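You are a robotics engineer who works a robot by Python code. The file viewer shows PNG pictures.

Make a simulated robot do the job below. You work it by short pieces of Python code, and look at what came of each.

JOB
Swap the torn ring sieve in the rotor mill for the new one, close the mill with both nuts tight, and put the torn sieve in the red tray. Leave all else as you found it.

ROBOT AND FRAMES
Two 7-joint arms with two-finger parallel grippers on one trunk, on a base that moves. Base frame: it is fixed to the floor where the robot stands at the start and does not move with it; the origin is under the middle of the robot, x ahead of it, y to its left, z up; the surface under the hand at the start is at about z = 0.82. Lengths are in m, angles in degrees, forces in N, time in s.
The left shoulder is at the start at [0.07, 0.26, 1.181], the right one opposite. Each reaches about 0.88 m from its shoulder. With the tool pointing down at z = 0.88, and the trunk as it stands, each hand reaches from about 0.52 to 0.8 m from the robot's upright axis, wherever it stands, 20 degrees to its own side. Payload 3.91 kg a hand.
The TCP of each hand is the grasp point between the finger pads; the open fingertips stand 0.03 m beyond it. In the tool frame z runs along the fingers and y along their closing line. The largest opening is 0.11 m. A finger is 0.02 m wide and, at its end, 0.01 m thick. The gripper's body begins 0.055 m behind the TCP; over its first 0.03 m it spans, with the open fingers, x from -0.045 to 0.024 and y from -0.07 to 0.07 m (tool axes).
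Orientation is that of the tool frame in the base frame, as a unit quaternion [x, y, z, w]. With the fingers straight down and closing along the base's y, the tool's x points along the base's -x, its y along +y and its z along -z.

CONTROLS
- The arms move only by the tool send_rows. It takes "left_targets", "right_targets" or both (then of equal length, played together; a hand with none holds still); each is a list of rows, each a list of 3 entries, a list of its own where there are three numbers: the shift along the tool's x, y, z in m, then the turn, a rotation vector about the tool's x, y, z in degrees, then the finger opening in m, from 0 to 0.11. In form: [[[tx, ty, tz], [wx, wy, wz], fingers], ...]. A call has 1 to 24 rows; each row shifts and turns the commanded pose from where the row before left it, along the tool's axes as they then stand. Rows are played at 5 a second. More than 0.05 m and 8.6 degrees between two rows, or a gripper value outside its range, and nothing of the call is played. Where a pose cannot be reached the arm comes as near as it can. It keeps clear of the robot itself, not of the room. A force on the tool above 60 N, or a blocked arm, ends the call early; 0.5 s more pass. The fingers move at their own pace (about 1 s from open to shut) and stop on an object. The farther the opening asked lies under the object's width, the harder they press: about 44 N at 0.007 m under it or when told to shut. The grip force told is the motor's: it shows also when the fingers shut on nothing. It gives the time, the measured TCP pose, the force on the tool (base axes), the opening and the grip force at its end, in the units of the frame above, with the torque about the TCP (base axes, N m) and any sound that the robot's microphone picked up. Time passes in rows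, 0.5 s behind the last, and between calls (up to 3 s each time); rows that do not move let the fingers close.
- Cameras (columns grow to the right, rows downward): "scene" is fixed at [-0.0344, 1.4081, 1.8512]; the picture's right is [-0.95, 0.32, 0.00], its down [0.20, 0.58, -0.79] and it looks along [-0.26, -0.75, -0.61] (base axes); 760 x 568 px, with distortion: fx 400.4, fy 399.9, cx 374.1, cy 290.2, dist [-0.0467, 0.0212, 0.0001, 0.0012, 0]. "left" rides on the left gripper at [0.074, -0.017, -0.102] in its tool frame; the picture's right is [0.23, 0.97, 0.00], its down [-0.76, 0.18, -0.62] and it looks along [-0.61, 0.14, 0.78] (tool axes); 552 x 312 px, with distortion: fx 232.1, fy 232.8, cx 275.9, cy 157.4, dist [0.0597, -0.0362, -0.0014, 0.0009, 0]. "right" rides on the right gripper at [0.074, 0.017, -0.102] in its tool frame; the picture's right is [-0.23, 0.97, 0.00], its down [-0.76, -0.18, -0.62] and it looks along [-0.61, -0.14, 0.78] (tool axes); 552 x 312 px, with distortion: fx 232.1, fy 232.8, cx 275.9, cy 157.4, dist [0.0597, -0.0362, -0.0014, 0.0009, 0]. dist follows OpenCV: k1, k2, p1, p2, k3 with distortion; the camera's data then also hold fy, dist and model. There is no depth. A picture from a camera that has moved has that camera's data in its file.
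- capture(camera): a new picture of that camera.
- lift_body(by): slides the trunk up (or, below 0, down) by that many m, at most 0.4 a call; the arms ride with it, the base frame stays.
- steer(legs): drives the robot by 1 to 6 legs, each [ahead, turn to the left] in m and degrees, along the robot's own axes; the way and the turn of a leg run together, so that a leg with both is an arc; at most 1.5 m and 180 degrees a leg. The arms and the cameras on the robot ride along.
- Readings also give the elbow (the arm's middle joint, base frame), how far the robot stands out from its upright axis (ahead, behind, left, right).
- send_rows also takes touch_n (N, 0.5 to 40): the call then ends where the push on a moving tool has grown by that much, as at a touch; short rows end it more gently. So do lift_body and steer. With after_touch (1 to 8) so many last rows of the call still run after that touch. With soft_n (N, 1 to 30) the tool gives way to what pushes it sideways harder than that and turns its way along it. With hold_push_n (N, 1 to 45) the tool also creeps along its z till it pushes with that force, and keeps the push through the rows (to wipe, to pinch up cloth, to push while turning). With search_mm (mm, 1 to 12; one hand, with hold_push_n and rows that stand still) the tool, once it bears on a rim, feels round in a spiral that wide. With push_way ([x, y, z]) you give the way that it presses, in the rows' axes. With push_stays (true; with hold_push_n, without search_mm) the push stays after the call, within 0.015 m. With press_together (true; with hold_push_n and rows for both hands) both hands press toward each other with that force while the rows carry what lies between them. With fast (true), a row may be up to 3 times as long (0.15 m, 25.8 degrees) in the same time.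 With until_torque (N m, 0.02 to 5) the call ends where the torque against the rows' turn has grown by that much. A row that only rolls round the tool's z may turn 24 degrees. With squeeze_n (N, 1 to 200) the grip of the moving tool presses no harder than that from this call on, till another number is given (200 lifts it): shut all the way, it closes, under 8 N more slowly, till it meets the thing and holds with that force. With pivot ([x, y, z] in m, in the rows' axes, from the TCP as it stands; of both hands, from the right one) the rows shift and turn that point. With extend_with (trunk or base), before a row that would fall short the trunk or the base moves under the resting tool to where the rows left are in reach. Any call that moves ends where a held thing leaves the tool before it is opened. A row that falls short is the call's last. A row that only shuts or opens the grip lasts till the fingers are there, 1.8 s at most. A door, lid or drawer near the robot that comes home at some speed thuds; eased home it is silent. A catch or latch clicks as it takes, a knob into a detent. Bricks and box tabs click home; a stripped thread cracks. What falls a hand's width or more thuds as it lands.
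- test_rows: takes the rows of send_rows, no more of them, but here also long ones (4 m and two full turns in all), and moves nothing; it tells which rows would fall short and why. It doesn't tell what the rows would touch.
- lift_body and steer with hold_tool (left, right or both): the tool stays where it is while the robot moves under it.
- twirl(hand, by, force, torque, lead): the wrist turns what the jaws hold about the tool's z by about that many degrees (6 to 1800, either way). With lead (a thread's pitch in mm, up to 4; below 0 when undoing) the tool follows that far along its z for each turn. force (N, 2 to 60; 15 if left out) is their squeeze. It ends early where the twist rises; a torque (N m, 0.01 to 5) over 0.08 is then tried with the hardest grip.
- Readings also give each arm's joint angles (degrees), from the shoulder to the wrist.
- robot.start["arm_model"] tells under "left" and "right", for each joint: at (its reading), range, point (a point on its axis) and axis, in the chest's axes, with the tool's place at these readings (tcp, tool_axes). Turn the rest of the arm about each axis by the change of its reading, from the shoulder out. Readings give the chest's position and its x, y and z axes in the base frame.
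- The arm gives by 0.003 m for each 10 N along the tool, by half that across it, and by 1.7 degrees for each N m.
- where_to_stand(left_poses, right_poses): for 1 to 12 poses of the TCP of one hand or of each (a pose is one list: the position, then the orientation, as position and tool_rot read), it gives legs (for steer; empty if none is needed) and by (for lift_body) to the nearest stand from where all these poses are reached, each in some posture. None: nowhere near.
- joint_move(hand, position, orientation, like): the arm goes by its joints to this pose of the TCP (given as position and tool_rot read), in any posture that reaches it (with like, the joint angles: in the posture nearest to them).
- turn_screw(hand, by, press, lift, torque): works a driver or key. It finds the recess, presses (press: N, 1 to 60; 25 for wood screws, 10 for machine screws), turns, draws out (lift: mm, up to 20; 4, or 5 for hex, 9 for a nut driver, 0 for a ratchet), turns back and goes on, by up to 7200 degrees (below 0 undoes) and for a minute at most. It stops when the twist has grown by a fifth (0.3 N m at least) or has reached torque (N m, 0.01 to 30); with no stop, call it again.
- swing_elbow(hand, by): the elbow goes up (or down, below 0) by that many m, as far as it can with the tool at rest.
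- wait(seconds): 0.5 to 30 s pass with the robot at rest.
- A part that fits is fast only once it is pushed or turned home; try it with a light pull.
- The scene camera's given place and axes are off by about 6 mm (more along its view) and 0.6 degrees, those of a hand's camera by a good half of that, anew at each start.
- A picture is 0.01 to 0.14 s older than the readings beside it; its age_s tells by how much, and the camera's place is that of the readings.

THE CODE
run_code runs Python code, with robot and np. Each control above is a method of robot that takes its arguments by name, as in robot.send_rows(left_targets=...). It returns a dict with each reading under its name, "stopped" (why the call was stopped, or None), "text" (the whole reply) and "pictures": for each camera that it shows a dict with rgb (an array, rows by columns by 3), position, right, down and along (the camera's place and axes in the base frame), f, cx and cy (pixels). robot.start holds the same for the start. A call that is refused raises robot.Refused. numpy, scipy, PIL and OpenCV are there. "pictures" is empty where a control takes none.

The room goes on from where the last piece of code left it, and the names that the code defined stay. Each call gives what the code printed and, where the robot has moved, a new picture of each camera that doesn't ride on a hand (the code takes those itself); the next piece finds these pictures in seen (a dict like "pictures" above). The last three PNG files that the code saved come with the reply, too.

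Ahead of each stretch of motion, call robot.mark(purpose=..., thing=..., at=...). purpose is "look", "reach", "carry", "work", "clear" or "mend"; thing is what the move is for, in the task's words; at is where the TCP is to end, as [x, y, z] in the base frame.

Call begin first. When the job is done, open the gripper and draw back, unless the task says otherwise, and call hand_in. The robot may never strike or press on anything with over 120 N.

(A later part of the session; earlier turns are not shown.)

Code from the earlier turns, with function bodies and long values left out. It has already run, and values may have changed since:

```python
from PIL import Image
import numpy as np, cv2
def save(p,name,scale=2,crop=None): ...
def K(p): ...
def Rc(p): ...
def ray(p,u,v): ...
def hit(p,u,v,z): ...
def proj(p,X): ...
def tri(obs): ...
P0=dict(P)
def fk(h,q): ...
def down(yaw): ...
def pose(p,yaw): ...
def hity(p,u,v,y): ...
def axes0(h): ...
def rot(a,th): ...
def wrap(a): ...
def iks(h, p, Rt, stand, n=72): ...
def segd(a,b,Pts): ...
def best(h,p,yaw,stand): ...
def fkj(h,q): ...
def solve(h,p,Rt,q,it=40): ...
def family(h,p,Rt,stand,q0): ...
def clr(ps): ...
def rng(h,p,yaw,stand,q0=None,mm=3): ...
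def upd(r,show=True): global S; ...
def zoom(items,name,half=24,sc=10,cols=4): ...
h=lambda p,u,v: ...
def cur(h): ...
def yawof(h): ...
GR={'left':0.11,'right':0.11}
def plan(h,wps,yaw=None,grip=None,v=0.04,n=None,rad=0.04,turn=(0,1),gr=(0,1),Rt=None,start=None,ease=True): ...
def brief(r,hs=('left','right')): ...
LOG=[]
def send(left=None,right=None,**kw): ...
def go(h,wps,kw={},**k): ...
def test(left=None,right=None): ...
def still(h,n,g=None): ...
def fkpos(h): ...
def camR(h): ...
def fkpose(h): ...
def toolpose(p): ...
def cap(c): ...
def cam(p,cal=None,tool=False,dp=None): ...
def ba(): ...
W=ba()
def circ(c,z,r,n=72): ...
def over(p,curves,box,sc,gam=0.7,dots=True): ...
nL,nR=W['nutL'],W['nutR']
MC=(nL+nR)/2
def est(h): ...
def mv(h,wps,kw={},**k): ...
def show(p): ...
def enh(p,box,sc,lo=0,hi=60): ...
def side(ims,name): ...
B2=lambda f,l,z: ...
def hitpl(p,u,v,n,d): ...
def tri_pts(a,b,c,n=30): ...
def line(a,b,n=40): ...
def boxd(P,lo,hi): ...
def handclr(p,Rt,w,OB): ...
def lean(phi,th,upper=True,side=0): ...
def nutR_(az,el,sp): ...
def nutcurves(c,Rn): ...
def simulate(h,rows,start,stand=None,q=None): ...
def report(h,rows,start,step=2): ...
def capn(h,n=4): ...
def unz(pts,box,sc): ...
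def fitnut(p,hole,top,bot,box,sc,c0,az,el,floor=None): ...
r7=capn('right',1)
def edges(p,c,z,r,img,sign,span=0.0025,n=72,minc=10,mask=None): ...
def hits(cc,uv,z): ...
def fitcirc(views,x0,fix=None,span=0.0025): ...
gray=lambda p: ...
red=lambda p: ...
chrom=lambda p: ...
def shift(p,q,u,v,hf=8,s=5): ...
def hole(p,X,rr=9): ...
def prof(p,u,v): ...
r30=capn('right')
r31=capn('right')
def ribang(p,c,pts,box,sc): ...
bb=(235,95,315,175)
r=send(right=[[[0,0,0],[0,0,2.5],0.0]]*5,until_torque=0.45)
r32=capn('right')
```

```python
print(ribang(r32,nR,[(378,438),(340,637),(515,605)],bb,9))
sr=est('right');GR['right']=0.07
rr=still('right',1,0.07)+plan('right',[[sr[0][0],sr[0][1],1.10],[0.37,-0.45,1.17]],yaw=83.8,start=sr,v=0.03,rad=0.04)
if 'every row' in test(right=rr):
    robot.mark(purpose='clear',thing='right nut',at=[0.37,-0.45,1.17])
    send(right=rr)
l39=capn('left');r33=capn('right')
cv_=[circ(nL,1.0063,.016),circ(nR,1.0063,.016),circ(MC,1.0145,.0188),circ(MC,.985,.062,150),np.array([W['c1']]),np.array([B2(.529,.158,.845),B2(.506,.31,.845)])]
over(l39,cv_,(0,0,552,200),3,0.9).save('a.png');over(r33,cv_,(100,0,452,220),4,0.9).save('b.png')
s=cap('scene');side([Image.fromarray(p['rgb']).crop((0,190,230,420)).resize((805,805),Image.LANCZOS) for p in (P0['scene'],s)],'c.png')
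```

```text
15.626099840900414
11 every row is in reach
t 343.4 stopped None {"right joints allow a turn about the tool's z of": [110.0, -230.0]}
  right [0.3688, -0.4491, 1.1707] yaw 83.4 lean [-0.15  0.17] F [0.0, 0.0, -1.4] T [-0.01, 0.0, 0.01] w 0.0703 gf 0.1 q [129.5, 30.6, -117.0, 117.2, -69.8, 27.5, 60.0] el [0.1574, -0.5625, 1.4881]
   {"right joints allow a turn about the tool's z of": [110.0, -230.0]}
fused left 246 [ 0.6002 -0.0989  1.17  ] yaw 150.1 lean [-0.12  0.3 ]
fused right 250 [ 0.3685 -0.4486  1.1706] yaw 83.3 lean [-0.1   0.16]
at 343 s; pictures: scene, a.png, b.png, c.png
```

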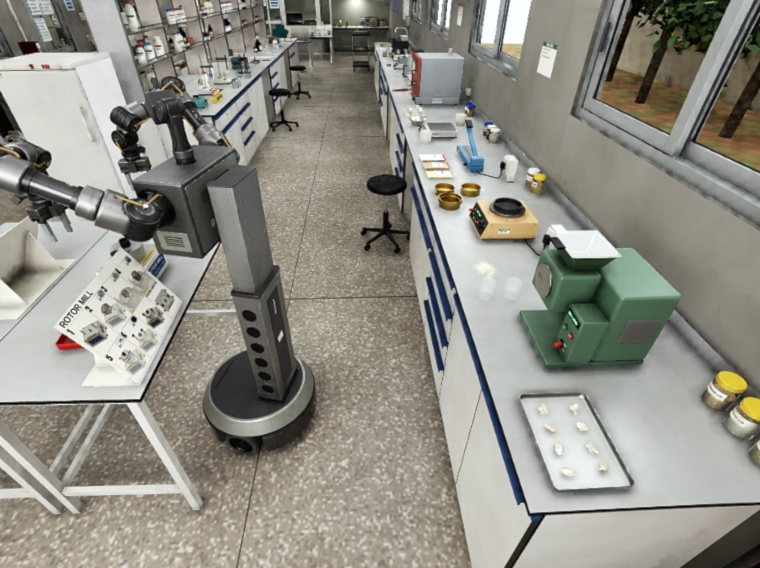

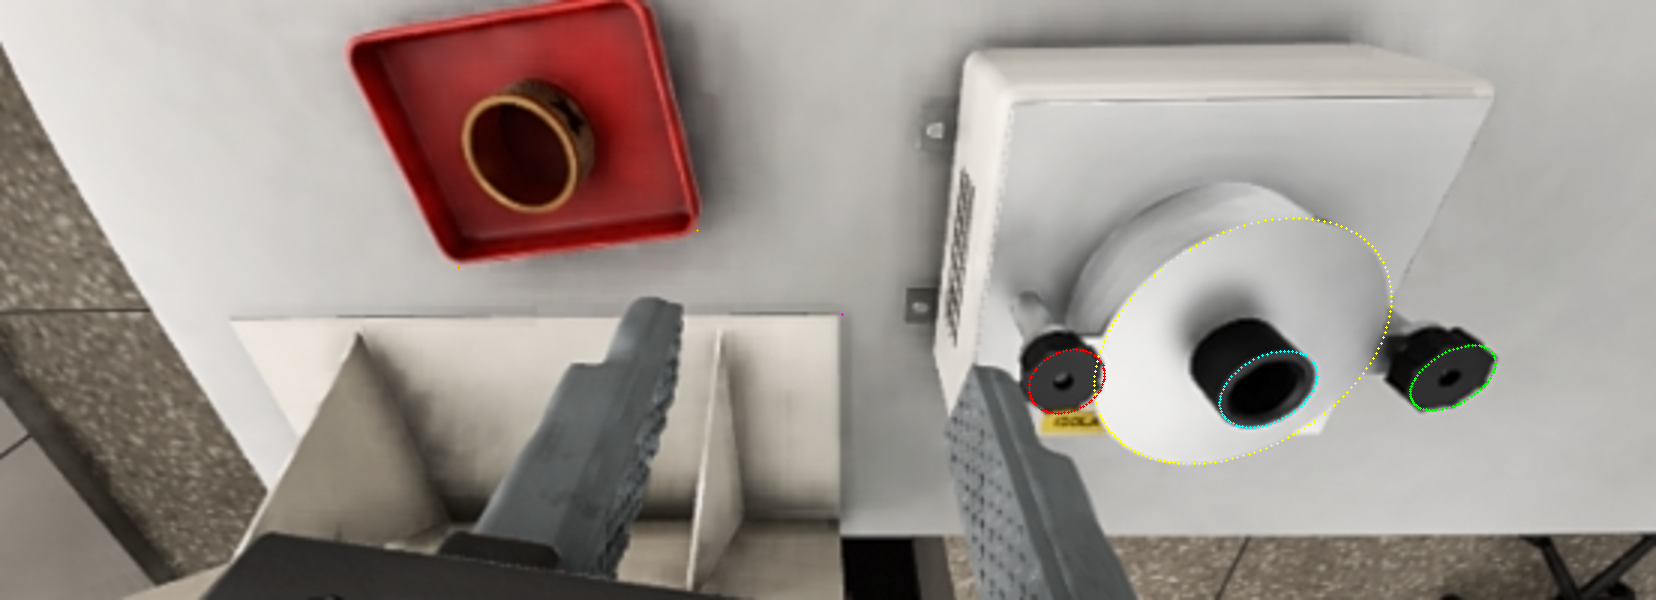

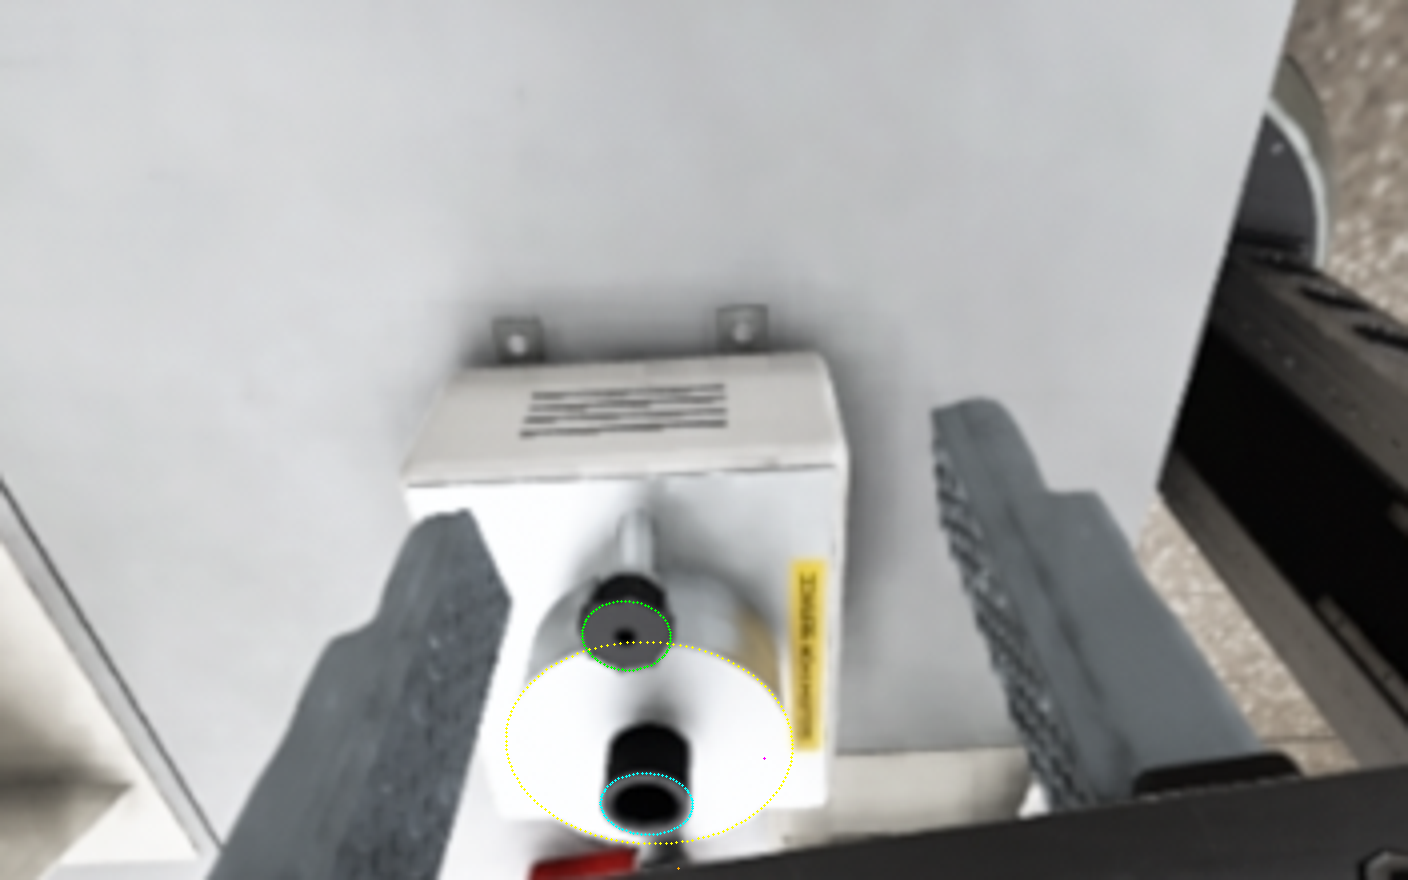

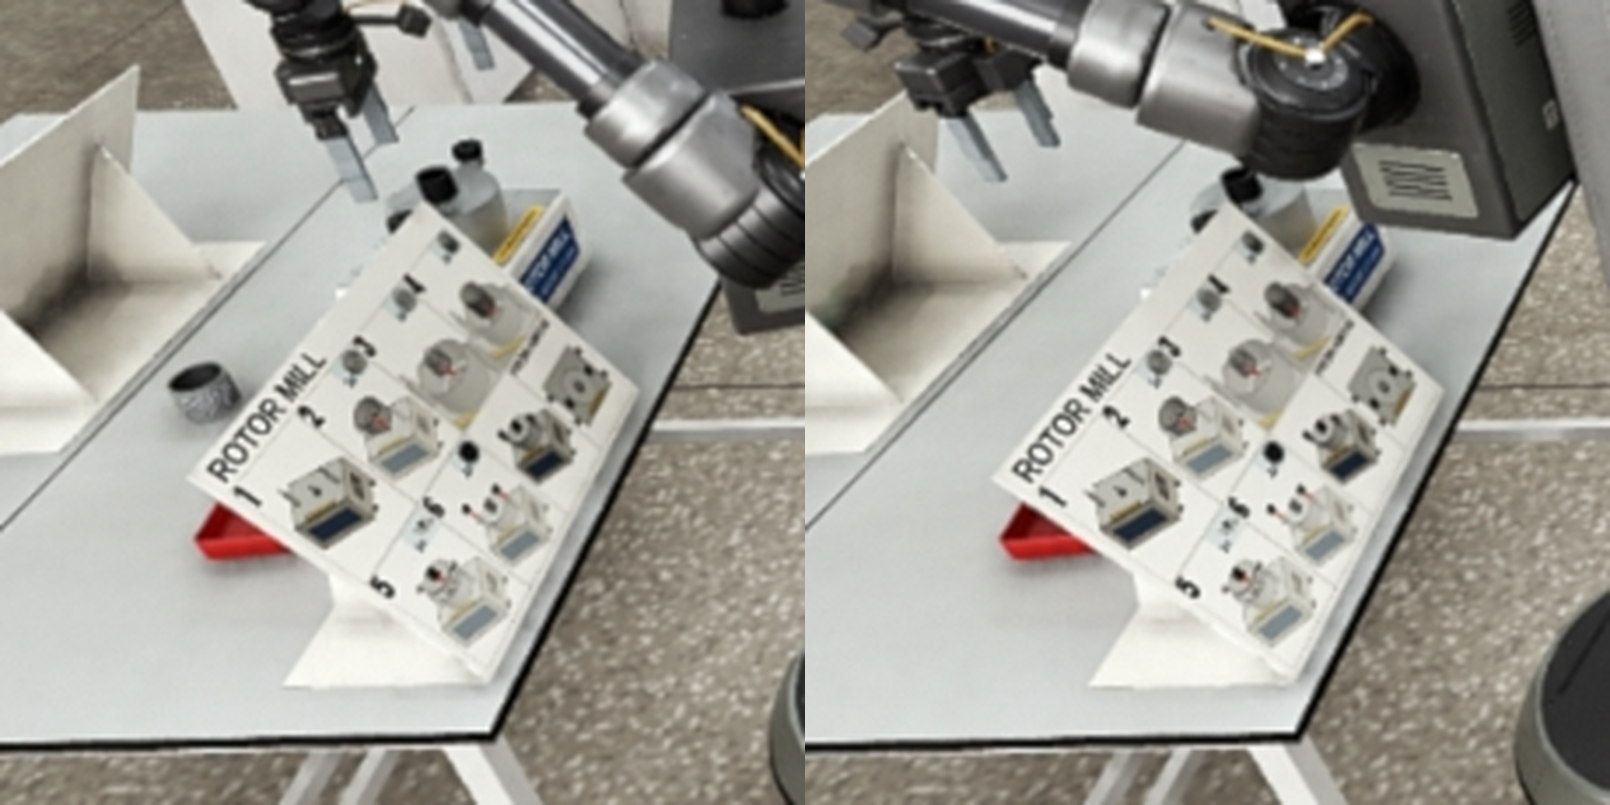

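Request:
hand_in()

```text
Handed in.
```

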